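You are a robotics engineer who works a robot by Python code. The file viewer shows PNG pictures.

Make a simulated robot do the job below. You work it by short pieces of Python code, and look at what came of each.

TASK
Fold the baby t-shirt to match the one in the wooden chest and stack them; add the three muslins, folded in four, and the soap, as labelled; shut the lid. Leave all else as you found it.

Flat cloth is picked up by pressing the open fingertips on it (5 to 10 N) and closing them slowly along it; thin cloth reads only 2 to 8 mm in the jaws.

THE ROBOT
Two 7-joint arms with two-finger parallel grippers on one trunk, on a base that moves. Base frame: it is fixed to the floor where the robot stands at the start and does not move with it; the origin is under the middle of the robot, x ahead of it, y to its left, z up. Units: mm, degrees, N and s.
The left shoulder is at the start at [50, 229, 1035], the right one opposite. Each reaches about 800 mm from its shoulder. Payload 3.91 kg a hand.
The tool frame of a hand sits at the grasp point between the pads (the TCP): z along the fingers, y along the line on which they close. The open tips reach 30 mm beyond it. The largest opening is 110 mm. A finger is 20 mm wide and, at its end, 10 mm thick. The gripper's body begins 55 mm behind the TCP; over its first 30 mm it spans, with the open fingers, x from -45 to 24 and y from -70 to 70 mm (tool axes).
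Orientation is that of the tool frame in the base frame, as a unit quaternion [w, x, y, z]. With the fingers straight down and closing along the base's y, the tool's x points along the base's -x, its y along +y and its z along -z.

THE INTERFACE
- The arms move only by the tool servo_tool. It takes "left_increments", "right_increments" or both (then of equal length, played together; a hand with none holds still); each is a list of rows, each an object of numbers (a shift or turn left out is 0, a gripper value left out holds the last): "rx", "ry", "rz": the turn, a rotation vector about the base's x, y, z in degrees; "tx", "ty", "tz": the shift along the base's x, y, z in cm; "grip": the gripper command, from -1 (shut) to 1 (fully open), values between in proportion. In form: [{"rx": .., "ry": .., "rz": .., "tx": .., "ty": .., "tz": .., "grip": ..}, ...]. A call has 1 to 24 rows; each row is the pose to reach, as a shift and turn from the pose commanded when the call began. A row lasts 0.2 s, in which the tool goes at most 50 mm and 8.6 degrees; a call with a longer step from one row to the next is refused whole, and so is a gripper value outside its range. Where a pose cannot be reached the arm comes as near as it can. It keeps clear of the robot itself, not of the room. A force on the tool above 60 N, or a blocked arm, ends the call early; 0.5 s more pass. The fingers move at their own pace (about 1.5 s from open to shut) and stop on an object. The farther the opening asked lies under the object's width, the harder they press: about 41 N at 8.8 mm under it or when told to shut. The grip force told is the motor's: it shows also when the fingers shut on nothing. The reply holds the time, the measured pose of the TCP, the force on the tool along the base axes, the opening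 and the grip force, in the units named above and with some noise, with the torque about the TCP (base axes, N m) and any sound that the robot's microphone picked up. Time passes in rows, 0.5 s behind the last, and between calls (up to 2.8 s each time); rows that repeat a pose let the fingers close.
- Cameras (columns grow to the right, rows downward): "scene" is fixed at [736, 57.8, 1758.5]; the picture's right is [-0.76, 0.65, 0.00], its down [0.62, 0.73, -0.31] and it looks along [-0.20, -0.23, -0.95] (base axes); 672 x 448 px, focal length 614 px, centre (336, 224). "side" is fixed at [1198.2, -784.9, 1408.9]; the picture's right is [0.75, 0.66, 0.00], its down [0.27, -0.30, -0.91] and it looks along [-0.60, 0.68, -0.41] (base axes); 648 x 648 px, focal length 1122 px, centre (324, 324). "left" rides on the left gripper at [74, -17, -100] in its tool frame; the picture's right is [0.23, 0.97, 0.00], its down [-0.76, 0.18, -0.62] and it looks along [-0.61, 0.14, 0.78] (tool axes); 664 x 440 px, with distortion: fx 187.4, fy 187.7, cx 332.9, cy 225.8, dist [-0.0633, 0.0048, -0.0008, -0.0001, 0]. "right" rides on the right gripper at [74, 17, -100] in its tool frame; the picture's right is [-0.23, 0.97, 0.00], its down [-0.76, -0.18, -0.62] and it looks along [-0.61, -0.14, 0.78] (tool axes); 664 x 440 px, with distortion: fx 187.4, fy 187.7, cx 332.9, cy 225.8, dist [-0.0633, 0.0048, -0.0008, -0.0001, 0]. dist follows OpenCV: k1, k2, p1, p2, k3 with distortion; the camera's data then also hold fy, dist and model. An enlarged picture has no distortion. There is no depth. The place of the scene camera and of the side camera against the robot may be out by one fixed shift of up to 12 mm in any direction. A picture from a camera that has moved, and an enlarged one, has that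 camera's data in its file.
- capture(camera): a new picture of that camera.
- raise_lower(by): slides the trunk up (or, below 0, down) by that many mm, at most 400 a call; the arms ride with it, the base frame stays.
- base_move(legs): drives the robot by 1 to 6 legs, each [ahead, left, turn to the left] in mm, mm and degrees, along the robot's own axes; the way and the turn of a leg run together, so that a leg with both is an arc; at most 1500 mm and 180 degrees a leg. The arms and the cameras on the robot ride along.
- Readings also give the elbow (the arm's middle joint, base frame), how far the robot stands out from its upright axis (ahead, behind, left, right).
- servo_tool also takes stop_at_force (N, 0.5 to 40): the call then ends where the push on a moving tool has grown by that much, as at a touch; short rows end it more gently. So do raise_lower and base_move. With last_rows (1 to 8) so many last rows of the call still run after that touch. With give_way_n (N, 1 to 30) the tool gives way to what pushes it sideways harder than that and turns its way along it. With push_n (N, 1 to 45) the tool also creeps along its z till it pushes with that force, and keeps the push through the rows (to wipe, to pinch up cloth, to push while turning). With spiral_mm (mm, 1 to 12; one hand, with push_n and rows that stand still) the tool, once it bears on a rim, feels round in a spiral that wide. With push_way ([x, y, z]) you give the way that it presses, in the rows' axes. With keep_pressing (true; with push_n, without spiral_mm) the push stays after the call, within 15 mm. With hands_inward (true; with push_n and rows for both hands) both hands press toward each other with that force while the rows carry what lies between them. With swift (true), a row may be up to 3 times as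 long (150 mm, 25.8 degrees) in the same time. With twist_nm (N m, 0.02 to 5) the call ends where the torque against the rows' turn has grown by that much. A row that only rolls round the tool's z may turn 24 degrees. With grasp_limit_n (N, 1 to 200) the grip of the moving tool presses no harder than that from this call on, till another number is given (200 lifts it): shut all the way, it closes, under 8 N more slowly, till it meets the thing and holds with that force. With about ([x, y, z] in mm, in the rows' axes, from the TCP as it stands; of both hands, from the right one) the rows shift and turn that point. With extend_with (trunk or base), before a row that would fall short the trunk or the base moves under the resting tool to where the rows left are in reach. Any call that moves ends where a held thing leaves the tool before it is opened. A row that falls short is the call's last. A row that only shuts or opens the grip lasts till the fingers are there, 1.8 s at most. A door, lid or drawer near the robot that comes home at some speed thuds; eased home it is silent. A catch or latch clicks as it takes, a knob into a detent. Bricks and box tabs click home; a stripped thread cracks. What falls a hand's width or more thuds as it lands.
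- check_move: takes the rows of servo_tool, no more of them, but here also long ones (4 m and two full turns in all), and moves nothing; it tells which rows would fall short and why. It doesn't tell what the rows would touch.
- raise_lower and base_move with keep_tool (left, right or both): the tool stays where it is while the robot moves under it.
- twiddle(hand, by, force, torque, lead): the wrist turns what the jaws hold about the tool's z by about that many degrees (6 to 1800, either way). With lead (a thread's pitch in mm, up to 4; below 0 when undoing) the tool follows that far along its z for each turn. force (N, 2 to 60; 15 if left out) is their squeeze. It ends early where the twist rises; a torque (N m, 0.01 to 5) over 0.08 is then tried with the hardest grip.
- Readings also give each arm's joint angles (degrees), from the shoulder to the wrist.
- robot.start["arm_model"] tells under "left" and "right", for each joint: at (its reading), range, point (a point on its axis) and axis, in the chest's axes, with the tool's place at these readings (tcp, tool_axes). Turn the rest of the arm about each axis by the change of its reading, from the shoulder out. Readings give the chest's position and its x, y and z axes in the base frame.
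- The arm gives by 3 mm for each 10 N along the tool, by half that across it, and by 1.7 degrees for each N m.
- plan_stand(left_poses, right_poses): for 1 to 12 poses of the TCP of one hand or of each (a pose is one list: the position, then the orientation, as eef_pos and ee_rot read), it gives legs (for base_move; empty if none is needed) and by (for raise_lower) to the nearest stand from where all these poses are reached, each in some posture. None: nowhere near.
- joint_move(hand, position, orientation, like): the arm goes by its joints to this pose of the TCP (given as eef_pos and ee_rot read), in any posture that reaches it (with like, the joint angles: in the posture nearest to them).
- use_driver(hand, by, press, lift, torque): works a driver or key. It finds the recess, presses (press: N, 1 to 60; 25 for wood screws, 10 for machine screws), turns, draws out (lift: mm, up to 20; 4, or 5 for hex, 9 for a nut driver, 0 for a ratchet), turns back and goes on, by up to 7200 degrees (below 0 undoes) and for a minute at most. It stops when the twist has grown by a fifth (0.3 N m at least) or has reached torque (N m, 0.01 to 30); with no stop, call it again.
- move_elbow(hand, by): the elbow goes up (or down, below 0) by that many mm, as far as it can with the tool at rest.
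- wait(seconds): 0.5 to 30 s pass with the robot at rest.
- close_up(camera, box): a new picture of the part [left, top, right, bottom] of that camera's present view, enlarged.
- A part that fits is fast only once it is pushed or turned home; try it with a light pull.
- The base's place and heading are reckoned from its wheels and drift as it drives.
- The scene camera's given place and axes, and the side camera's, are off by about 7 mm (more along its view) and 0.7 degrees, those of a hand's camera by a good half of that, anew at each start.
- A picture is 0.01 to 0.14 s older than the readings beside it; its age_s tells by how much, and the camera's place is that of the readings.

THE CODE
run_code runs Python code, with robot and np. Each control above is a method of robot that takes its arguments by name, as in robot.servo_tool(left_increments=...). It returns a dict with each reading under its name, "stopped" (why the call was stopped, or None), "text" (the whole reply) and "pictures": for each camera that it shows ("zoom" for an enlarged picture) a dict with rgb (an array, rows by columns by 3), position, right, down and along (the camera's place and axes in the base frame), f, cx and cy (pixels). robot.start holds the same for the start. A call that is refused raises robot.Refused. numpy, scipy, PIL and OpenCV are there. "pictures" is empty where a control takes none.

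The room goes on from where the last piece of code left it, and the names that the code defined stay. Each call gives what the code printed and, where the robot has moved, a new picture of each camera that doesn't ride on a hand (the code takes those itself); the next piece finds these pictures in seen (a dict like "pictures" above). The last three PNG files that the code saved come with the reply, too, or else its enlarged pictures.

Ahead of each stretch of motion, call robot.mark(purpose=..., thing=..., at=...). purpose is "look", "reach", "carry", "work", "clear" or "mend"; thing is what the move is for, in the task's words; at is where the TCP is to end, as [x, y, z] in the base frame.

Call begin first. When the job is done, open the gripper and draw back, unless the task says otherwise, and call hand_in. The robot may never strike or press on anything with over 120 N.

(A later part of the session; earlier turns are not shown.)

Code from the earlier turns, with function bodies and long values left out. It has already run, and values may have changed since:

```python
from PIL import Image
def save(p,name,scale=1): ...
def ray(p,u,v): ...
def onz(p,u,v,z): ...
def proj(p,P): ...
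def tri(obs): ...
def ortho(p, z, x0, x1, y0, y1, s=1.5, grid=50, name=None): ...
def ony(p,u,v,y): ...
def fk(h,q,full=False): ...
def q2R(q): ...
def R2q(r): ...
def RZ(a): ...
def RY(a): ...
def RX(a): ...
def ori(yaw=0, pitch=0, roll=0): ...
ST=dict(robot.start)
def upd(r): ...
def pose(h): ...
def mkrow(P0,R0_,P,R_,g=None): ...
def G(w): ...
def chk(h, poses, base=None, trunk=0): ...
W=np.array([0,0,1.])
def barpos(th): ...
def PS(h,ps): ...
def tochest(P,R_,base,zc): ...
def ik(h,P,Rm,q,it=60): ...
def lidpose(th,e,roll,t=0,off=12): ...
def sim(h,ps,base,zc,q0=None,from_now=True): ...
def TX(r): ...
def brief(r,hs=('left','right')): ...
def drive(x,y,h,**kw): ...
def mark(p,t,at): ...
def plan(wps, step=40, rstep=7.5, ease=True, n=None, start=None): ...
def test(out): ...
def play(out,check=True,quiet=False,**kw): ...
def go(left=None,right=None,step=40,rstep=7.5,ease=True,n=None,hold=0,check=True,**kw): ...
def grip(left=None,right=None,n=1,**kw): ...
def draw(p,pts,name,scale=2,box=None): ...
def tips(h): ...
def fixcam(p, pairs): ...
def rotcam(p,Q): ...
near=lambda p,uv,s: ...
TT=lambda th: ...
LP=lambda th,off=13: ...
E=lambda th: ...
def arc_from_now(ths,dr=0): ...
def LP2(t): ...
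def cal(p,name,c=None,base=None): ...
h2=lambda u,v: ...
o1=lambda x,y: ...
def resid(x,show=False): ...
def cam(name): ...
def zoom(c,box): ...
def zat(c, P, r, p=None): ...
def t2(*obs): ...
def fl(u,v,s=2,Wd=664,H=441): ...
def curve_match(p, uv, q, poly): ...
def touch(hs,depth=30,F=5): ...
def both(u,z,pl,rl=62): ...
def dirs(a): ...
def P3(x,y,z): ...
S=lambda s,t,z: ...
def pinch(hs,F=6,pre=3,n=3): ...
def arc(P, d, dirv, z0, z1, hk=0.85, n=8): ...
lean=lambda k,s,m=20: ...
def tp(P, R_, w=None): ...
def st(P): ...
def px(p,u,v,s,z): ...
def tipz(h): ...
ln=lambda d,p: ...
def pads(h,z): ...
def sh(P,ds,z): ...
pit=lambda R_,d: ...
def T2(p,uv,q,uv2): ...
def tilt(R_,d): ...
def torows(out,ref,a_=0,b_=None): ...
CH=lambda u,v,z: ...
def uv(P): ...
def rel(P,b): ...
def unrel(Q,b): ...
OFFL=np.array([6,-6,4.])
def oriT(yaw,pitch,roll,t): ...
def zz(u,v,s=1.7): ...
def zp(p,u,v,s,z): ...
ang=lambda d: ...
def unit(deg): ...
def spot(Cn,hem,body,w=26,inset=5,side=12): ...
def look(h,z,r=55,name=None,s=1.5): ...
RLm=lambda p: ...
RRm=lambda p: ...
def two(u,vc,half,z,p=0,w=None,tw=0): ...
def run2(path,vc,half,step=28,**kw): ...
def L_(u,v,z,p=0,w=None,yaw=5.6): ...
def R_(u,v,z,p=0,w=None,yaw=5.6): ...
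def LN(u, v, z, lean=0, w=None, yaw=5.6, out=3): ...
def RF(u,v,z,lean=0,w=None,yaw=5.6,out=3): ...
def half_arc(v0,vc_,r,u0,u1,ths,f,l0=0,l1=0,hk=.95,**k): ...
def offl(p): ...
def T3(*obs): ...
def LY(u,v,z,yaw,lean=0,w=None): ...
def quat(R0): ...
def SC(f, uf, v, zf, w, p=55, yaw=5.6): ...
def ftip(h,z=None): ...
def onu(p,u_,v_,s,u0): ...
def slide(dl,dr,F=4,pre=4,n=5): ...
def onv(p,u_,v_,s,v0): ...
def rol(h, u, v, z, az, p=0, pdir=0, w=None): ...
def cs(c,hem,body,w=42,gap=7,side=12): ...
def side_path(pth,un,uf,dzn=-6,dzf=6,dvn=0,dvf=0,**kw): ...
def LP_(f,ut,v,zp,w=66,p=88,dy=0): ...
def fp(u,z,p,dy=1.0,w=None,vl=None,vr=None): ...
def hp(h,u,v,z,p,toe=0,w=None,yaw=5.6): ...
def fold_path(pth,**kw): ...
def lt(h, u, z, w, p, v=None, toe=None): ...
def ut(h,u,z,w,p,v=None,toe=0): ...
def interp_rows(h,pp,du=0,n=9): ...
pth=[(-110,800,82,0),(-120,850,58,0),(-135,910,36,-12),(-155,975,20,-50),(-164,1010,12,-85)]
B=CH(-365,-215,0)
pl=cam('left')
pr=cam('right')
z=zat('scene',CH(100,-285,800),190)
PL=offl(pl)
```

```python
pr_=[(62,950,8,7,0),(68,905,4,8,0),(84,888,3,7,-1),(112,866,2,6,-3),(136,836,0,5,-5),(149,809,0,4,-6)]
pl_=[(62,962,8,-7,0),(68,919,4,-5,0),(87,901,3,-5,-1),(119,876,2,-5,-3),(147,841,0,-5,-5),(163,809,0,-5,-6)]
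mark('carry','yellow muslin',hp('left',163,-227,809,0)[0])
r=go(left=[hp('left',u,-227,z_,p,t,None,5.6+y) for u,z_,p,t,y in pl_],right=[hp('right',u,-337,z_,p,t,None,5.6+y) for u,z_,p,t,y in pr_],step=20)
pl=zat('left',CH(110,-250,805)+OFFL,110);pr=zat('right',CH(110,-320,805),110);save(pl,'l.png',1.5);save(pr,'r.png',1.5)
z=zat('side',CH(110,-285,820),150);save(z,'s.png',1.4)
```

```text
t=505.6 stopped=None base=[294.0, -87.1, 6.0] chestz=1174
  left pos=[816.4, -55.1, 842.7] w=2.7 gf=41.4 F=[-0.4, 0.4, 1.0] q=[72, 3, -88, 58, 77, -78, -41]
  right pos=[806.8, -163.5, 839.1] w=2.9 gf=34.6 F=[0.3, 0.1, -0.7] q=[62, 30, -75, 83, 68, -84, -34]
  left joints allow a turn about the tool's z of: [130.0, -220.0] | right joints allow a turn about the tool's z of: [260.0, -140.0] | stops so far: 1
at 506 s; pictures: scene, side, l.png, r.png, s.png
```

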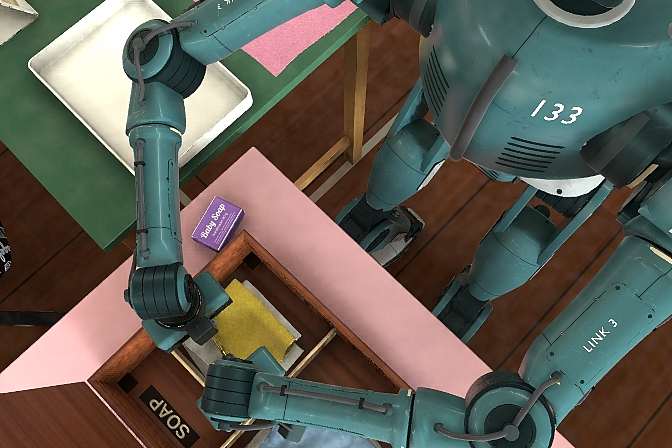

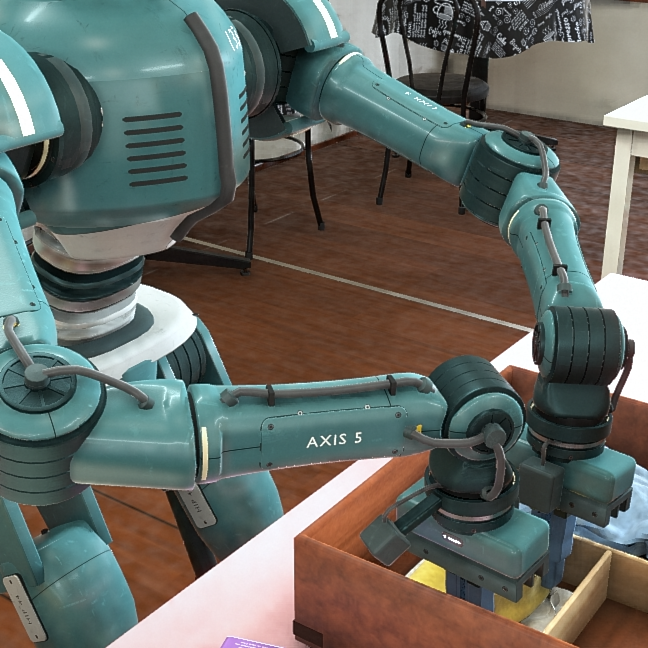

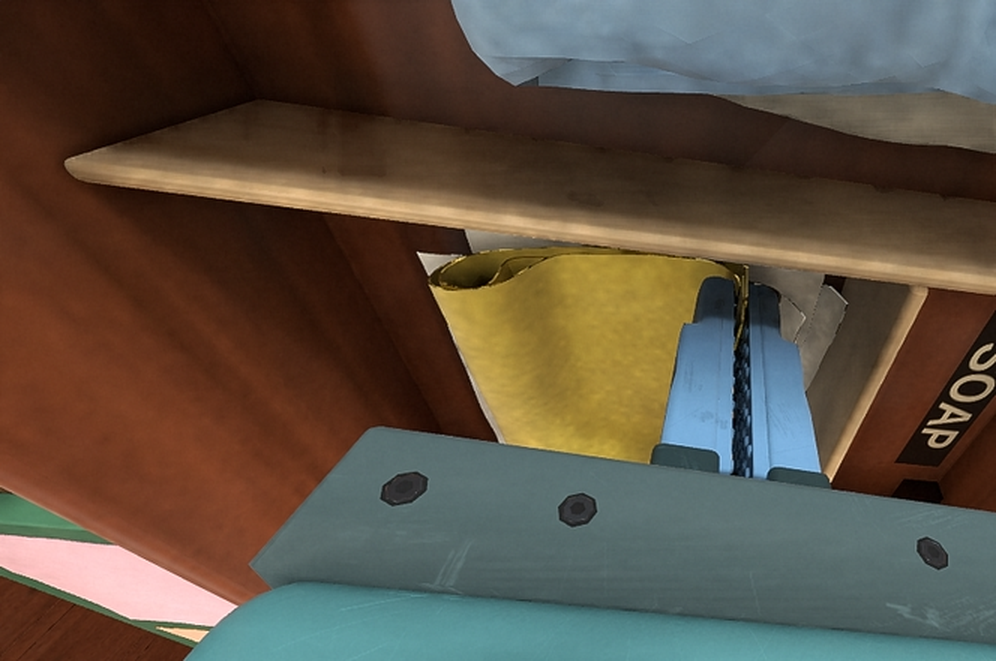

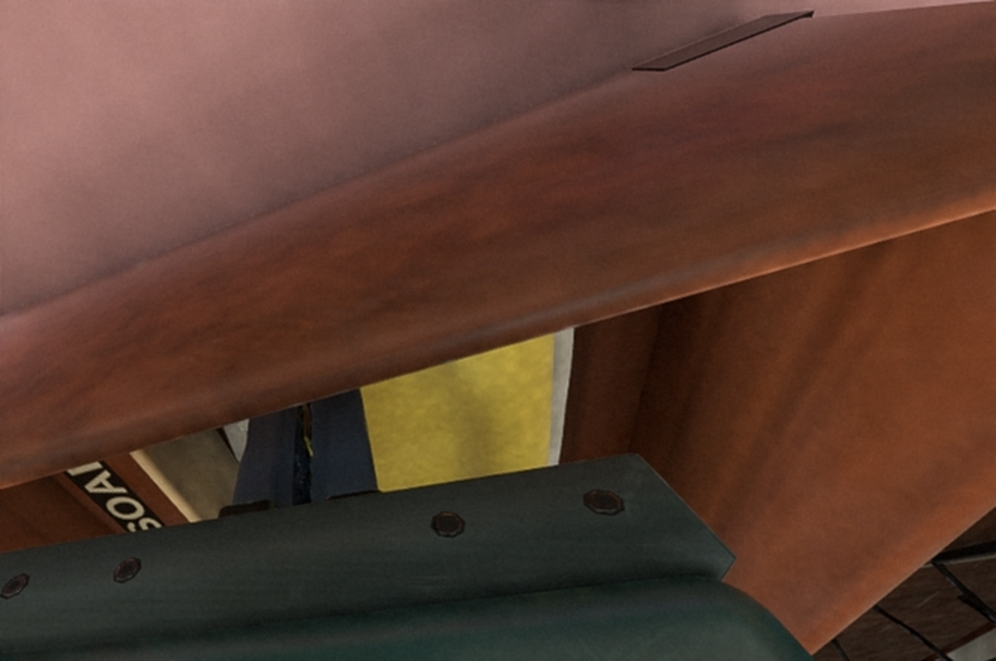

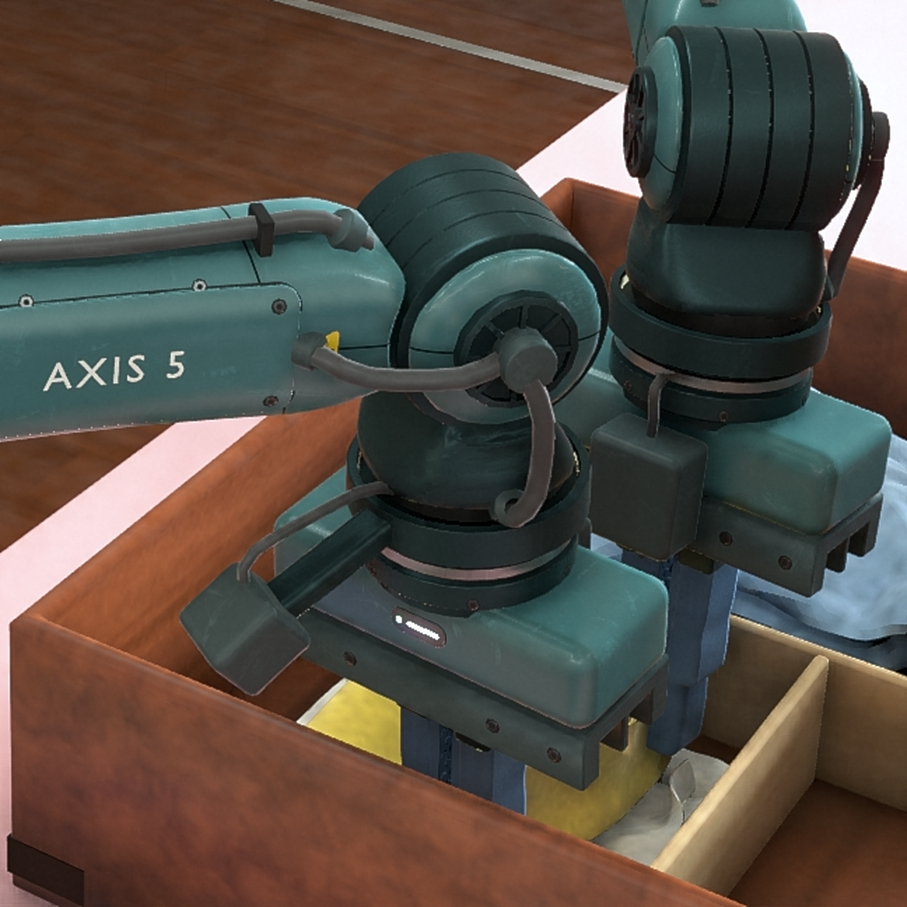

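```python
mark('clear','yellow muslin',hp('left',195,-227,900,0)[0])
r=grip(left=17,right=17)
L=[(173,822),(188,841),(198,866),(196,905)];Rr=[(164,820),(182,838),(200,858),(200,905)]
r=go(left=[hp('left',u,-227,z_,0,-5,None,0) for u,z_ in L],right=[hp('right',u,-337,z_,0,4,None,0) for u,z_ in Rr],step=14)
pl=zat('left',CH(140,-260,805)+OFFL,100);pr=zat('right',CH(140,-310,805),100);save(pl,'l.png',1.5);save(pr,'r.png',1.5)
z=zat('side',CH(130,-285,810),120);save(z,'s.png',1.4)
```

```text
t=506.1 stopped=None base=[294.0, -87.1, 6.0] chestz=1174
  left pos=[816.3, -55.2, 842.7] w=16.8 gf=0.0 F=[-0.6, 0.3, 0.2] q=[72, 3, -87, 58, 77, -78, -41]
  right pos=[807.4, -164.2, 839.0] w=16.8 gf=0.1 F=[0.1, -0.6, -0.4] q=[62, 30, -75, 83, 68, -84, -34]
  left joints allow a turn about the tool's z of: [130.0, -220.0] | right joints allow a turn about the tool's z of: [260.0, -140.0] | stops so far: 1
t=508.6 stopped=None base=[294.0, -87.1, 6.0] chestz=1173
  left pos=[849.7, -51.0, 939.2] w=16.8 gf=0.1 F=[-0.5, 0.3, 0.2] q=[81, 1, -82, 52, 81, -87, -45]
  right pos=[857.8, -159.3, 935.2] w=16.8 gf=0.1 F=[0.1, -0.7, -0.6] q=[74, 25, -72, 73, 75, -93, -39]
  left joints allow a turn about the tool's z of: [120.0, -220.0] | right joints allow a turn about the tool's z of: [220.0, -130.0] | stops so far: 1
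at 509 s; pictures: scene, side, l.png, r.png, s.png
```

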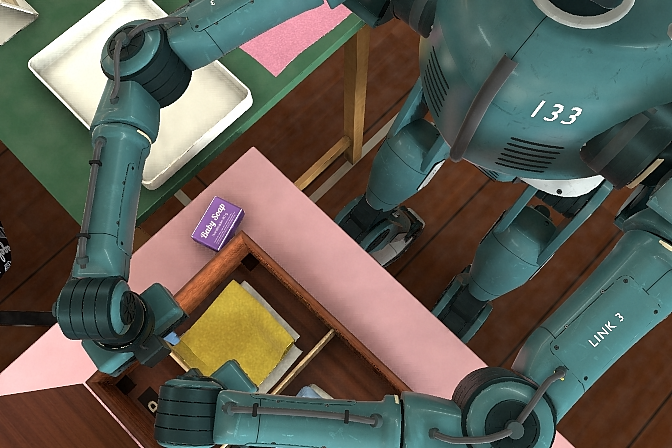

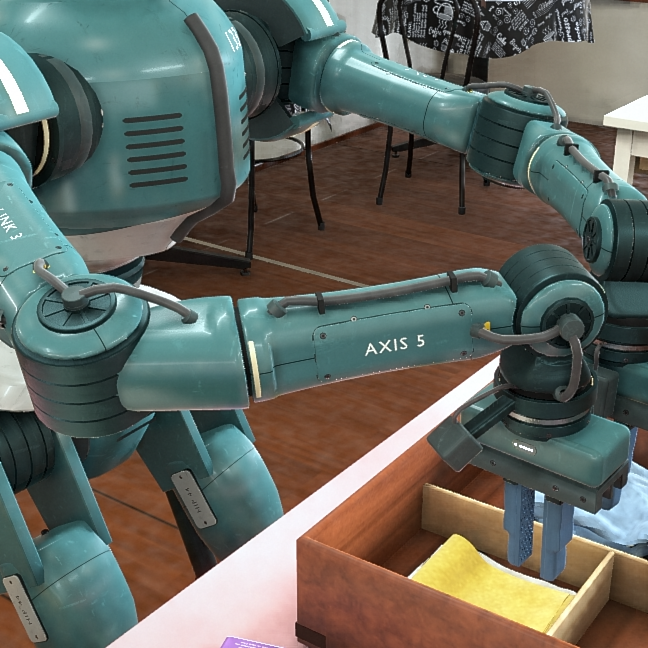

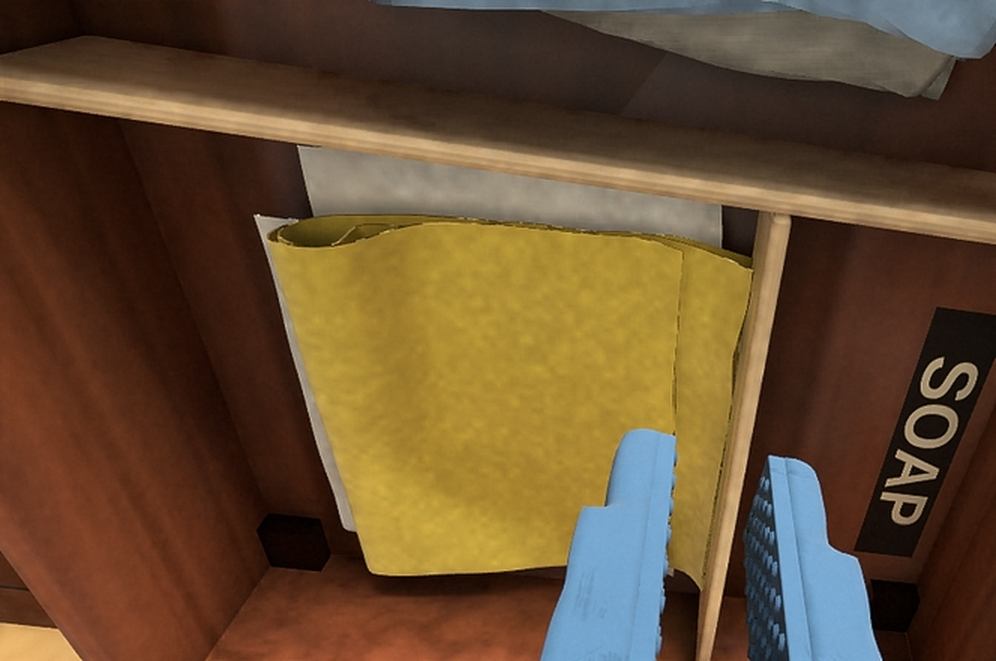

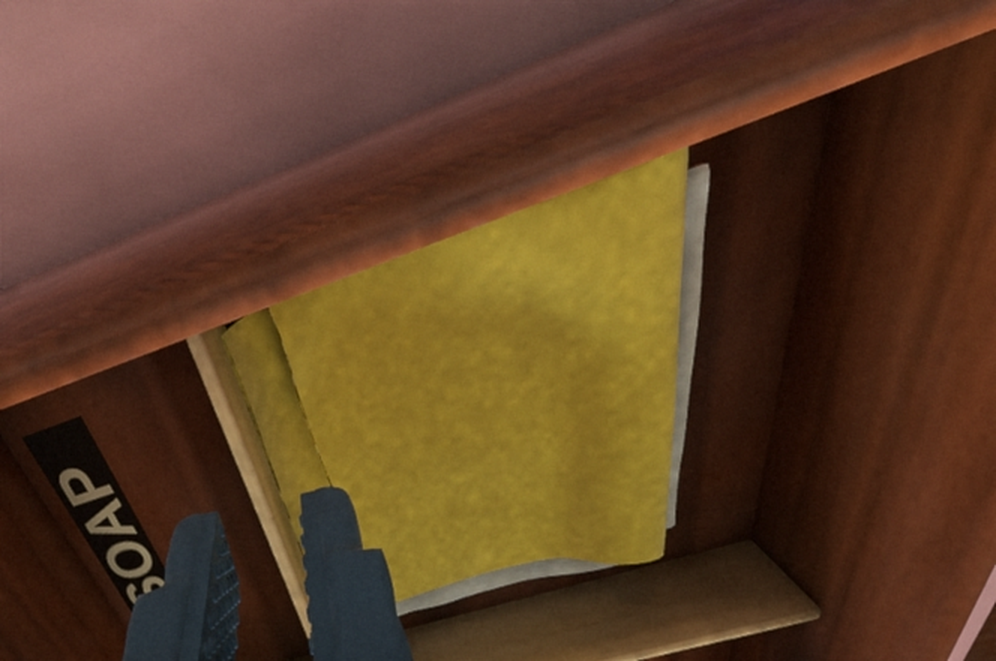

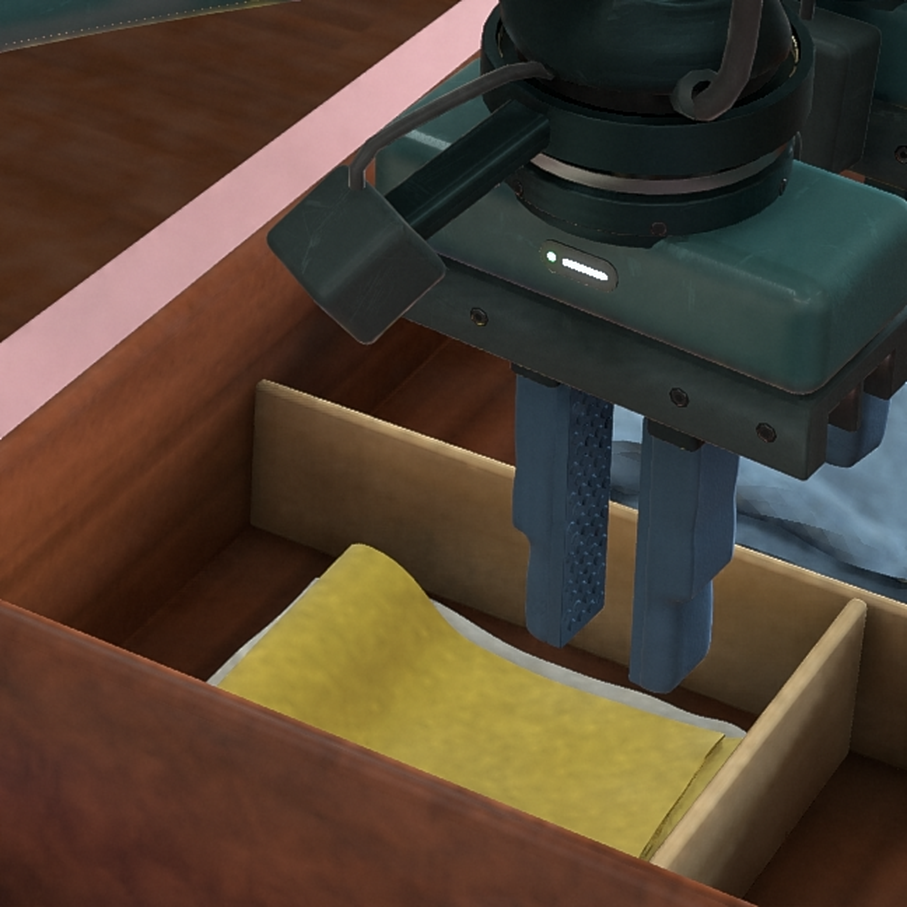

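```python
print('base',uv(list(ST['robot x, y, heading'][:2])+[0]))
mark('reach','green muslin',CH(190,200,960))
r=go(left=[hp('left',178,-122,935,12,0,38)],right=[hp('right',178,-302,935,12,0,38)],step=36)
B=CH(-342,190,0)
r=drive(B[0],B[1],5.6)
print('base',uv(list(ST['robot x, y, heading'][:2])+[0]),uv(tipz('left')-OFFL-30*W),uv(tipz('right')-30*W))
pl=zat('left',CH(340,205,790)+OFFL,150);pr=zat('right',CH(340,205,790),150);save(pl,'l.png',1.5);save(pr,'r.png',1.5)
```

```text
base (-354, -213, 0)
t=510.0 stopped=None base=[294.0, -87.1, 6.0] chestz=1173
  left pos=[814.8, 48.0, 968.4] w=37.8 gf=0.0 F=[-0.7, 0.4, 0.3] q=[84, 24, -85, 87, 73, -87, -27]
  right pos=[826.5, -124.6, 964.4] w=37.8 gf=0.0 F=[0.2, -0.8, 0.0] q=[76, 26, -74, 90, 67, -93, -30]
  left joints allow a turn about the tool's z of: [140.0, -220.0] | right joints allow a turn about the tool's z of: [220.0, -140.0] | stops so far: 1
t=513.9 stopped=None base=[269.8, 305.3, 4.6] chestz=1173
  left pos=[794.8, 429.2, 968.4] w=37.8 gf=0.0 F=[-0.1, 0.7, 0.2] q=[84, 24, -85, 87, 74, -87, -27]
  right pos=[804.2, 256.3, 963.8] w=37.8 gf=0.1 F=[0.1, -0.7, 0.0] q=[76, 26, -74, 90, 66, -93, -30]
  stops so far: 1
base (-340, 180, 0) (195, 259, 935) (193, 79, 934)
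at 514 s; pictures: scene, side, l.png, r.png
```

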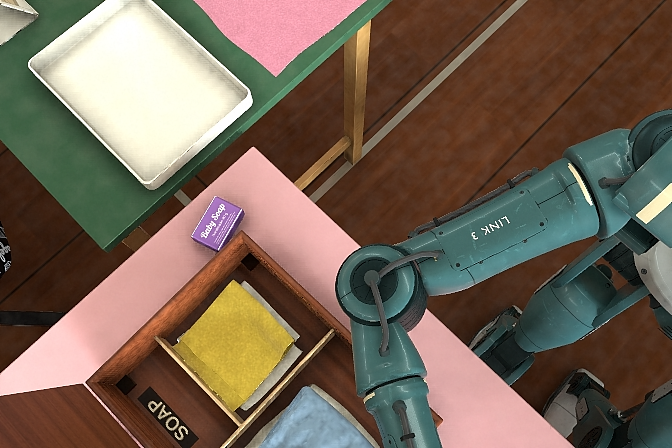

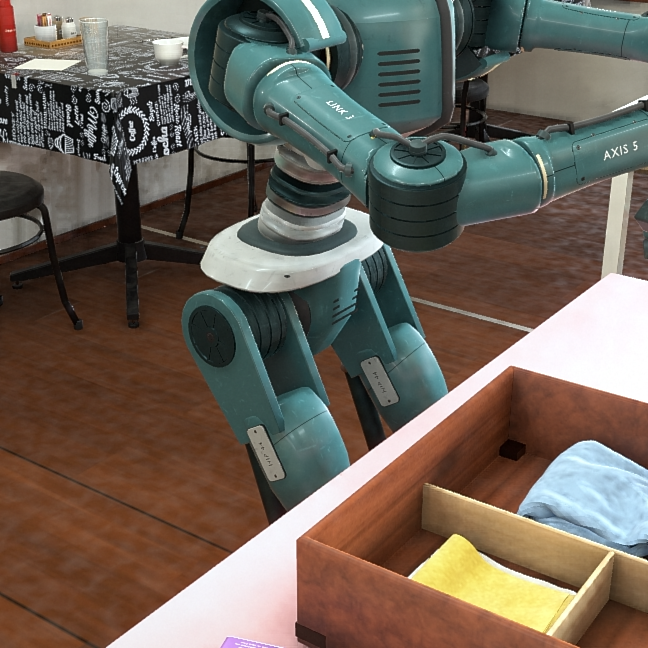

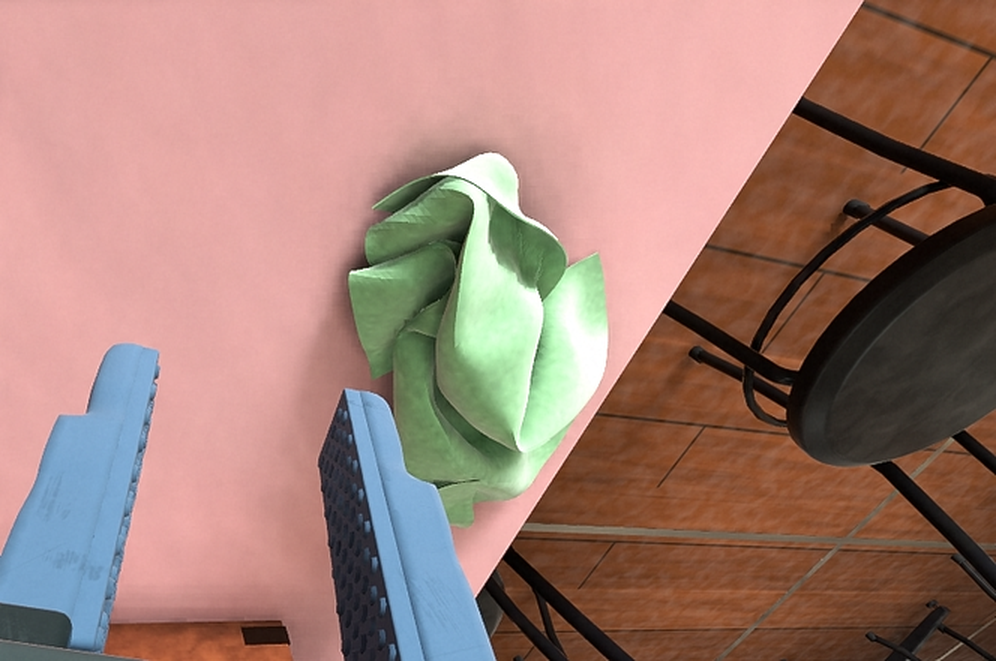

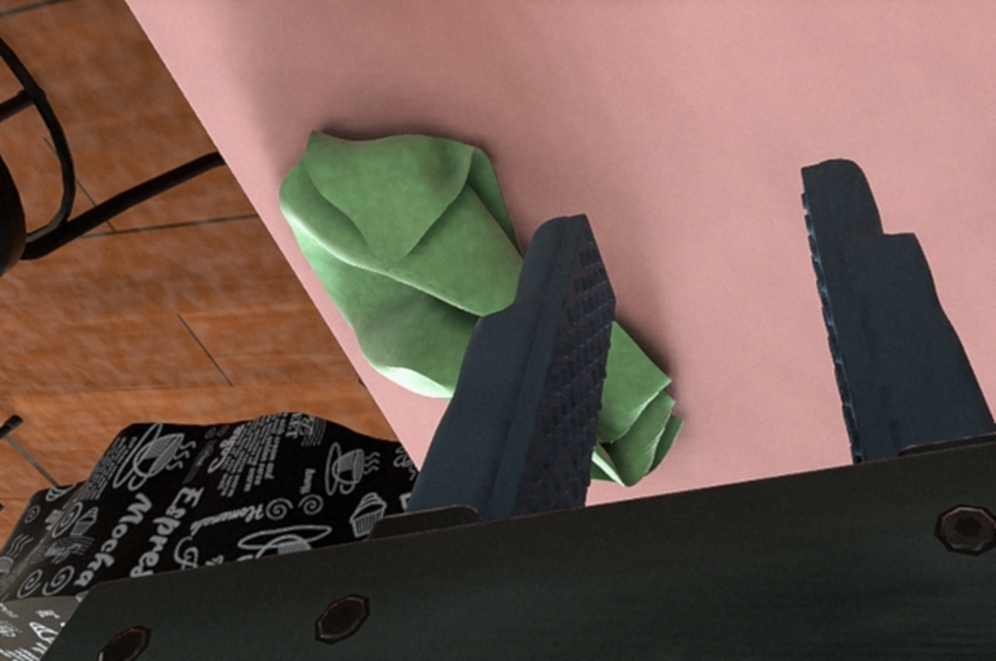

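```python
GL=pl;GR=pr
a=zat('left',CH(305,235,795)+OFFL,55);save(a,'a.png',1.5)
b=zat('left',CH(370,215,795)+OFFL,70);save(b,'b.png',1.5)
c=zat('right',CH(370,130,800),60);save(c,'c.png',1.5)
im=np.asarray(Image.open('c.png')).astype(float);im=255*(im/255)**0.7;Image.fromarray(im.astype('uint8')).save('c.png')
for q in [(373,208),(350,272),(373,378),(598,254),(470,522)]: print(uv(px(offl(GL),*q,1.5,785)))
```

```text
(279, 266, 785)
(278, 238, 785)
(307, 188, 785)
(395, 262, 785)
(405, 95, 785)
at 514 s; pictures: a.png, b.png, c.png
```

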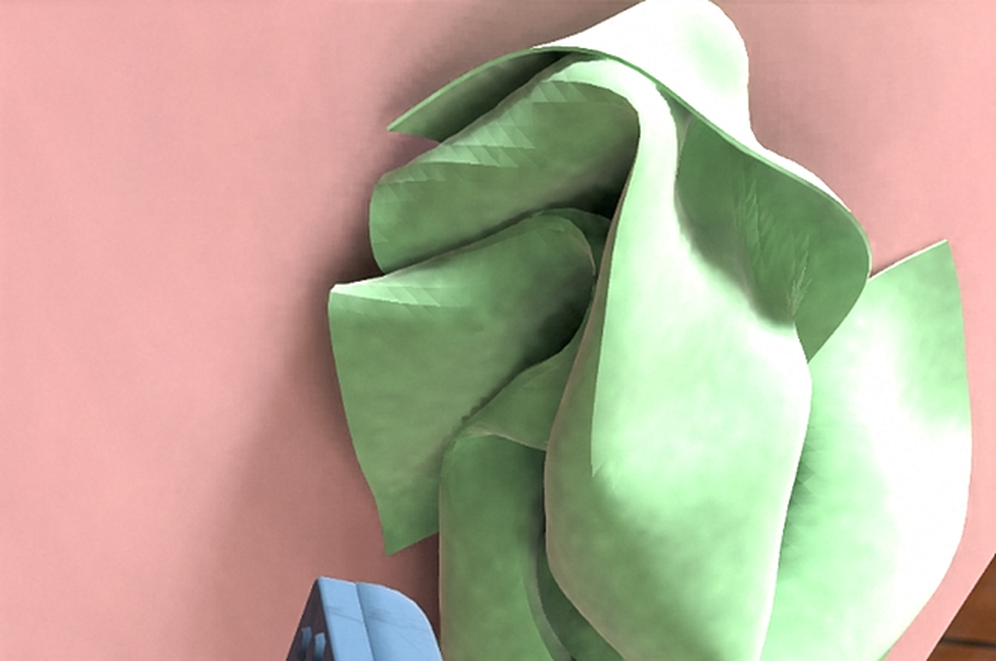

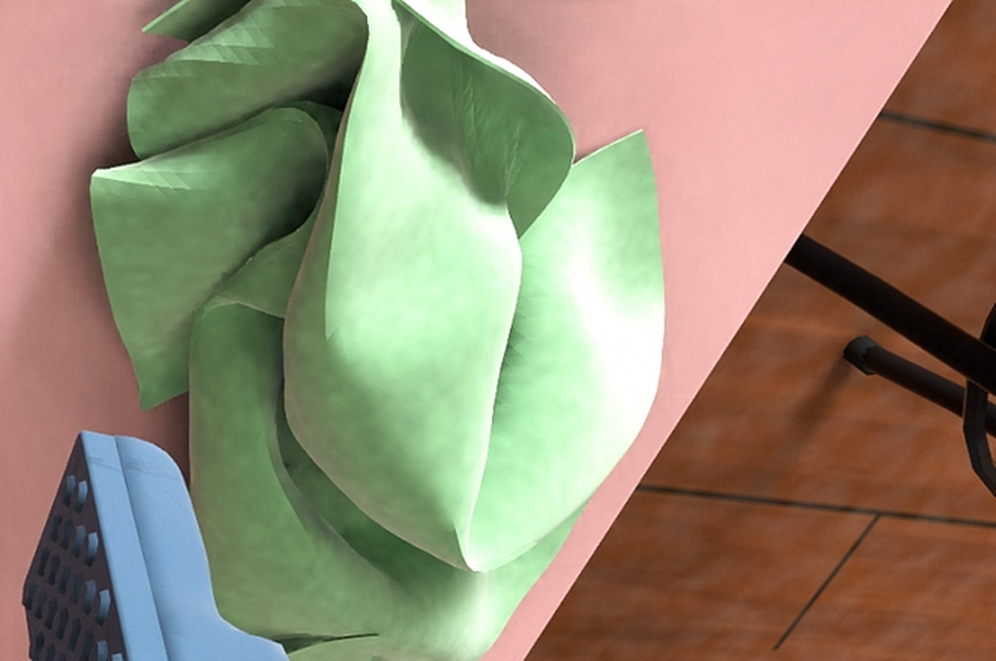

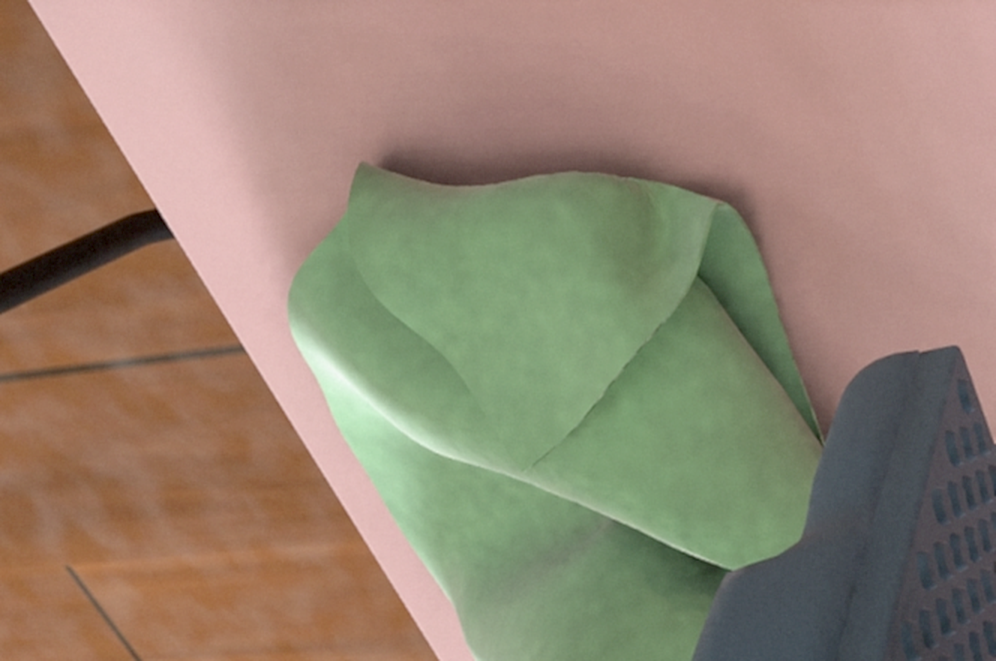

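```python
d=zat('right',CH(295,245,795),55);save(d,'d.png',1.5)
im=np.asarray(Image.open('d.png')).astype(float);im=255*(im/255)**0.7;Image.fromarray(im.astype('uint8')).save('d.png')
e=zat('left',CH(292,262,795)+OFFL,32);save(e,'e.png',1.5)
print(uv(a['position']-OFFL),uv(d['position']))
```

```text
(154, 337, 1053) (149, 9, 1060)
at 514 s; pictures: d.png, e.png
```

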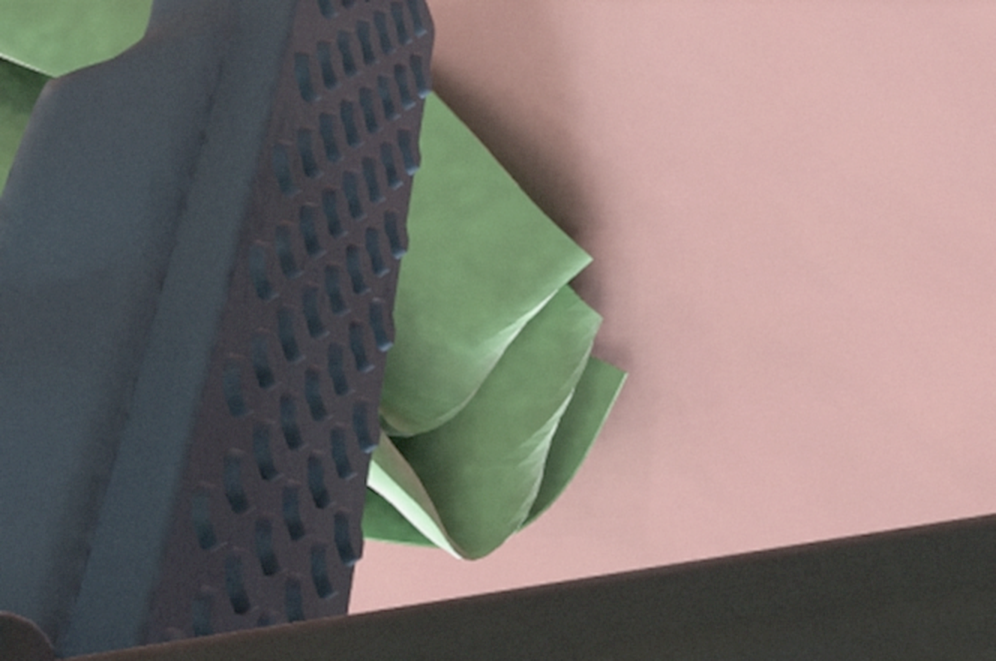

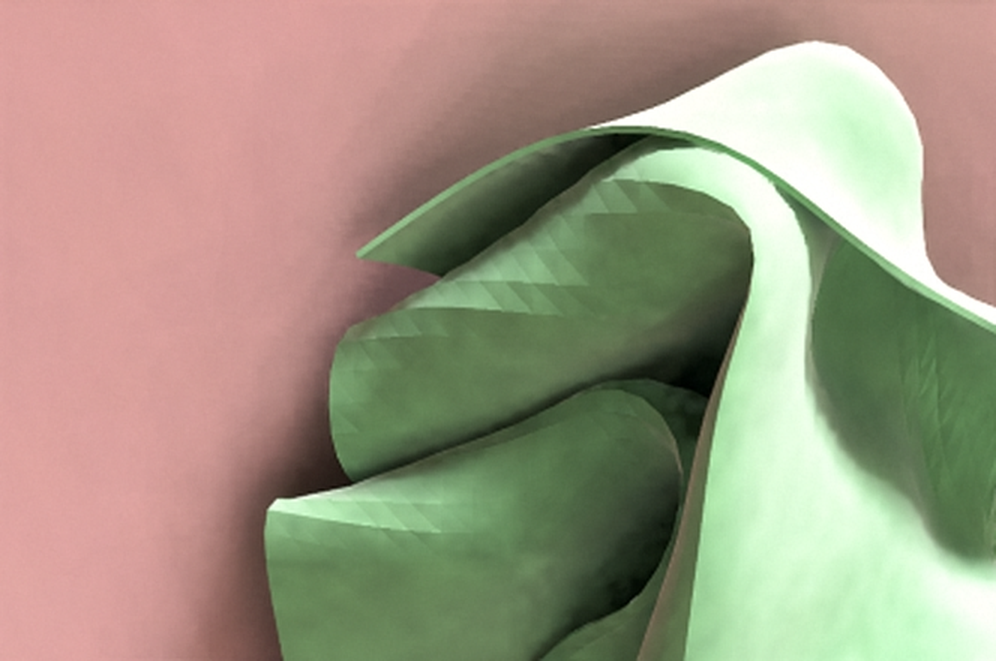

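```python
E_=offl(e);A_=offl(a)
print('A',T3((E_,357,256,1.5),(d,628,374,1.5)))
print('pleat2',T3((E_,348,330,1.5),(d,601,320,1.5)))
print('pleat1',T3((E_,272,503,1.5),(d,592,259,1.5)))
print('top pleat2',T3((E_,690,165,1.5),(d,470,558,1.5)))
print('top pleat1',T3((E_,630,392,1.5),(d,400,434,1.5)))
# candidates on the hood's hem
for q in [(450,190),(520,152),(600,130)]:
    best=min(((T3((E_,*q,1.5),(d,*s,1.5))) for s in [(620,392),(610,415),(600,435),(590,452),(578,470),(565,486),(550,503),(535,517),(522,527)]),key=lambda t:np.max(np.abs(t[1])))
    print(q,best)
for q in [(400,263),(440,276)]:
    print(q,[uv(px(E_,*q,1.5,z_)) for z_ in (780,785,790)])
print([uv(px(d,592,357,1.5,z_)) for z_ in (780,785,790)])
print('B',[uv(px(A_,388,555,1.5,z_)) for z_ in (780,785,790)],[uv(px(A_,440,532,1.5,z_)) for z_ in (780,785,790)])
```

```text
A ((np.float64(279.1), np.float64(265.8), np.float64(785.9)), [0.4, 0.4])
pleat2 ((np.float64(282.7), np.float64(256.9), np.float64(781.5)), [0.4, 0.4])
pleat1 ((np.float64(278.0), np.float64(238.8), np.float64(786.5)), [0.5, 0.5])
top pleat2 ((np.float64(303.7), np.float64(284.6), np.float64(809.1)), [4.5, 4.5])
top pleat1 ((np.float64(310.9), np.float64(260.5), np.float64(802.4)), [4.7, 4.7])
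(450, 190) ((np.float64(285.1), np.float64(274.3), np.float64(787.6)), [0.5, 0.5])
(520, 152) ((np.float64(289.5), np.float64(279.8), np.float64(791.2)), [0.5, 0.5])
(600, 130) ((np.float64(294.6), np.float64(284.1), np.float64(795.4)), [0.8, 0.8])
(400, 263) [(286, 264, 780), (284, 266, 785), (282, 267, 790)]
(440, 276) [(292, 264, 780), (289, 265, 785), (286, 266, 790)]
[(288, 267, 780), (285, 262, 785), (283, 258, 790)]
B [(310, 184, 780), (307, 187, 785), (304, 190, 790)] [(319, 190, 780), (316, 193, 785), (313, 196, 790)]
at 514 s; pictures: none, as the robot has not moved
```

```python
f=zat('left',CH(303,212,790)+OFFL,40);save(f,'f.png',1.5)
Bc=np.array([307.,187.]);hd=np.array([278-307,239-187.]);hd/=np.linalg.norm(hd);bd=np.array([hd[1],-hd[0]])
print(np.degrees(np.arctan2(hd[1],hd[0])),bd)
for q,z_ in [((388,555),785),((355,440),785),((330,290),786),((440,532),785),((442,465),792),((470,420),792),((520,380),795),((560,350),797),((590,290),800),((570,225),802),((440,640),790)]:
    P=np.array(uv(px(A_,*q,1.5,z_))[:2],float);print(q,P,'along %.0f in %.0f'%((P-Bc)@hd,(P-Bc)@bd))
im=ortho(offl(GL),790,820,1080,270,520,s=3,grid=50,name='o.png')
```

```text
119.14807184571305 [0.87336387 0.48706831]
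(388, 555) [307. 187.] along 0 in 0
(355, 440) [292. 210.] along 27 in -2
(330, 290) [277. 238.] along 59 in -1
(440, 532) [316. 193.] along 1 in 11
(442, 465) [307. 210.] along 20 in 11
(470, 420) [309. 220.] along 28 in 18
(520, 380) [314. 230.] along 34 in 27
(560, 350) [318. 237.] along 38 in 34
(590, 290) [317. 249.] along 49 in 39
(570, 225) [308. 260.] along 63 in 36
(440, 640) [322. 171.] along -21 in 5
at 514 s; pictures: f.png, o.png
```

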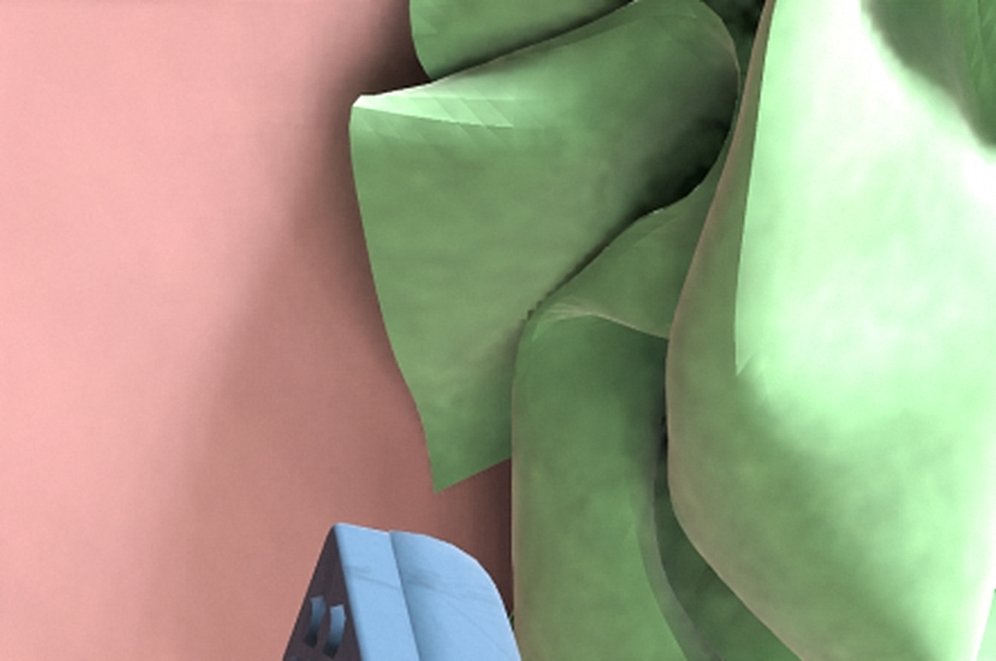

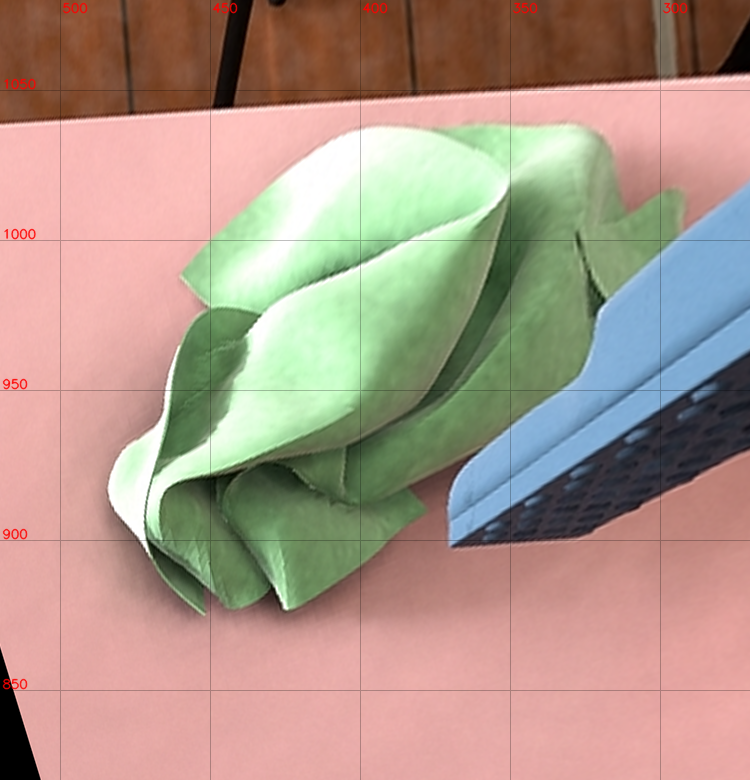

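```python
C1=Bc+47*hd+6*bd;print(C1)
tgt=rol('left',C1[0],C1[1],786,119,5,343,34)
base=ST['robot x, y, heading']
for zc in (1173,1100,1060):
    print(zc,[(round(a_,1),round(b_),np.round(c_).astype(int).tolist()) for a_,b_,c_ in sim('left',[rol('left',C1[0],C1[1],z_,119,5,343)[:2] for z_ in (820,783)],base,zc)])
```

```text
[289.34797246 230.97051198]
1173 [(np.float64(0.0), 19, [75, -4, -83, 25, 75, -75, -31]), (np.float64(2.3), 9, [73, -11, -79, 11, 73, -70, -38])]
1100 [(np.float64(0.0), 24, [82, 1, -84, 36, 79, -83, -25]), (np.float64(0.0), 22, [79, -1, -84, 32, 77, -79, -27])]
1060 [(np.float64(0.0), 25, [86, 2, -84, 37, 81, -86, -24]), (np.float64(0.0), 24, [83, 1, -84, 36, 80, -83, -25])]
at 514 s; pictures: none, as the robot has not moved
```

```python
mark('reach','green muslin',tgt[0])
r=brief(robot.raise_lower(by=-80))
r=go(left=[rol('left',268,238,835,112,7,350,34),rol('left',C1[0],C1[1],815,119,4,343,34)],step=28)
pl=look('left',786,55);pr=zat('right',CH(295,230,795),70);save(pr,'r.png',1.5)
```

```text
t=515.4 stopped=None base=[269.8, 305.1, 4.6] chestz=1095
  left pos=[794.3, 428.3, 889.0] w=37.8 gf=0.0 F=[-0.6, 0.5, 0.0] q=[83, 24, -84, 87, 73, -87, -27]
  right pos=[803.5, 255.8, 884.7] w=37.8 gf=0.0 F=[0.0, -1.0, 0.1] q=[75, 26, -74, 90, 66, -93, -30]
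  stops so far: 1
t=517.2 stopped=None base=[269.8, 305.2, 4.6] chestz=1095
  left pos=[895.9, 412.3, 847.7] w=33.8 gf=0.0 F=[-0.5, 0.2, 0.4] q=[82, -2, -80, 30, 76, -84, -28]
  left joints allow a turn about the tool's z of: [140.0, -200.0] | stops so far: 1
at 517 s; pictures: scene, side, l.png, r.png
```

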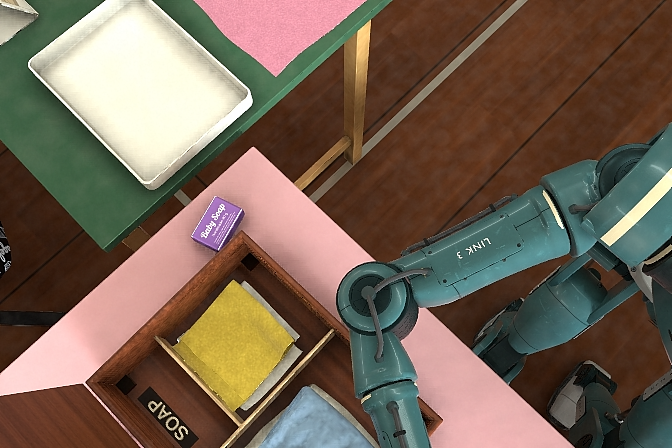

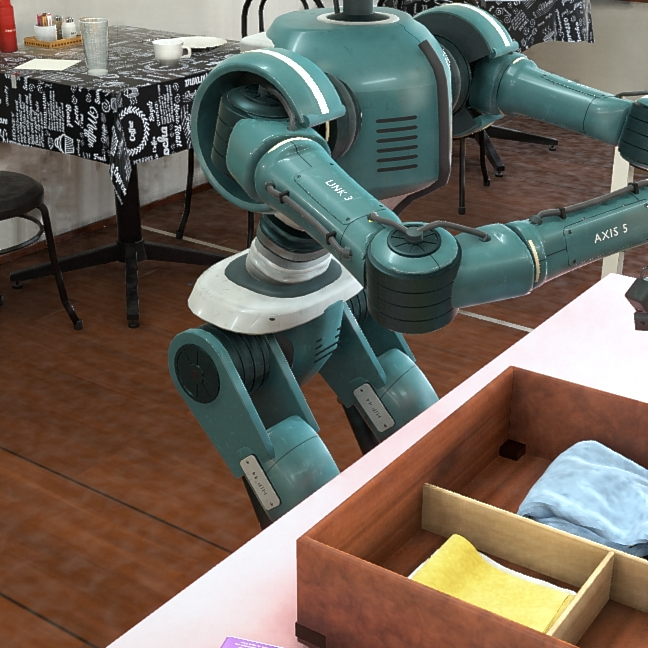

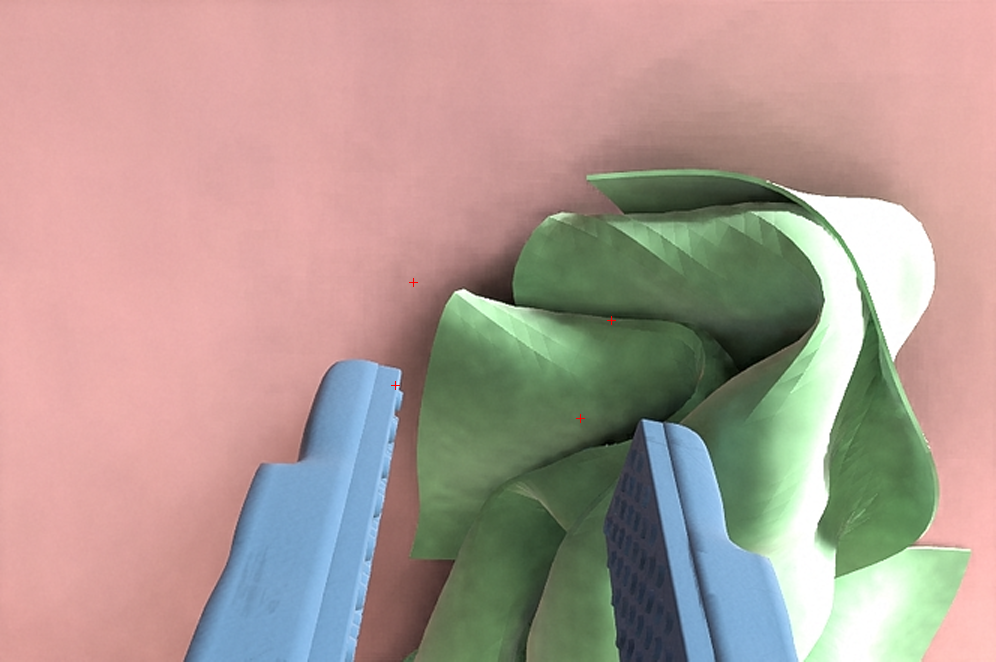

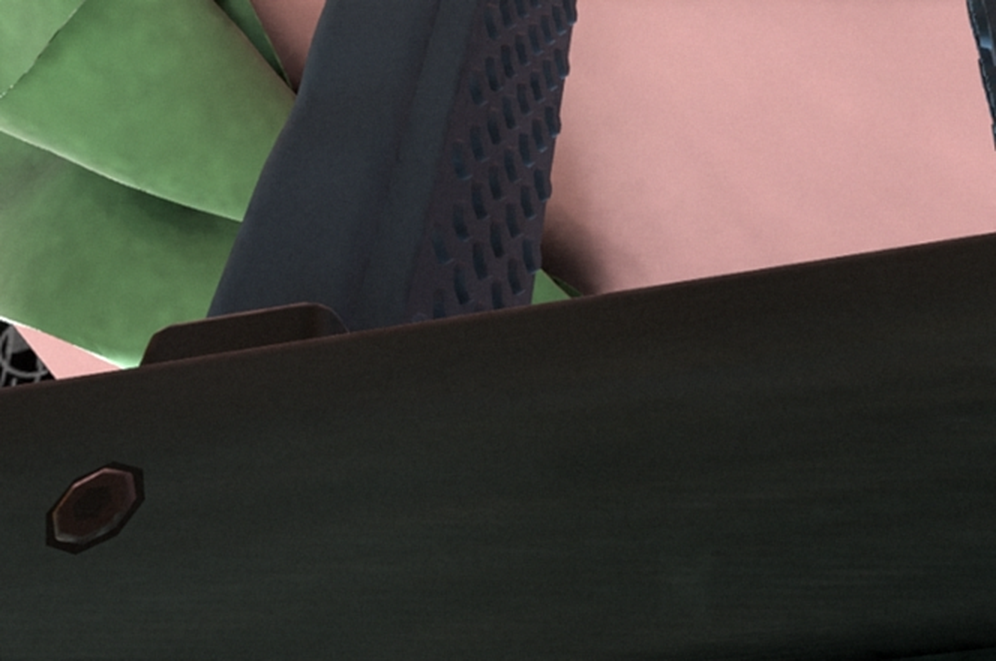

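```python
C1=Bc+45*hd+4.5*bd
r=go(left=[rol('left',C1[0],C1[1],786,119,3.5,343,34)],step=14)
r=pinch(['left'],F=7)
print(uv(tipz('left')-OFFL-30*W))
pl=look('left',786,55)
```

```text
t=518.1 stopped=None base=[269.8, 305.1, 4.6] chestz=1095
  left pos=[895.1, 408.7, 820.8] w=33.8 gf=0.1 F=[-0.6, 0.7, 0.3] q=[79, -5, -80, 25, 75, -82, -30]
  left joints allow a turn about the tool's z of: [140.0, -200.0] | stops so far: 1
t=529.2 stopped=None base=[269.8, 305.1, 4.6] chestz=1095
  left pos=[896.6, 408.6, 816.9] w=6.5 gf=17.2 F=[1.3, 1.1, 6.8] q=[79, -5, -80, 25, 74, -81, -31]
  left joints allow a turn about the tool's z of: [140.0, -200.0] | stops so far: 1
(290, 228, 783)
at 529 s; pictures: scene, side, l.png
```

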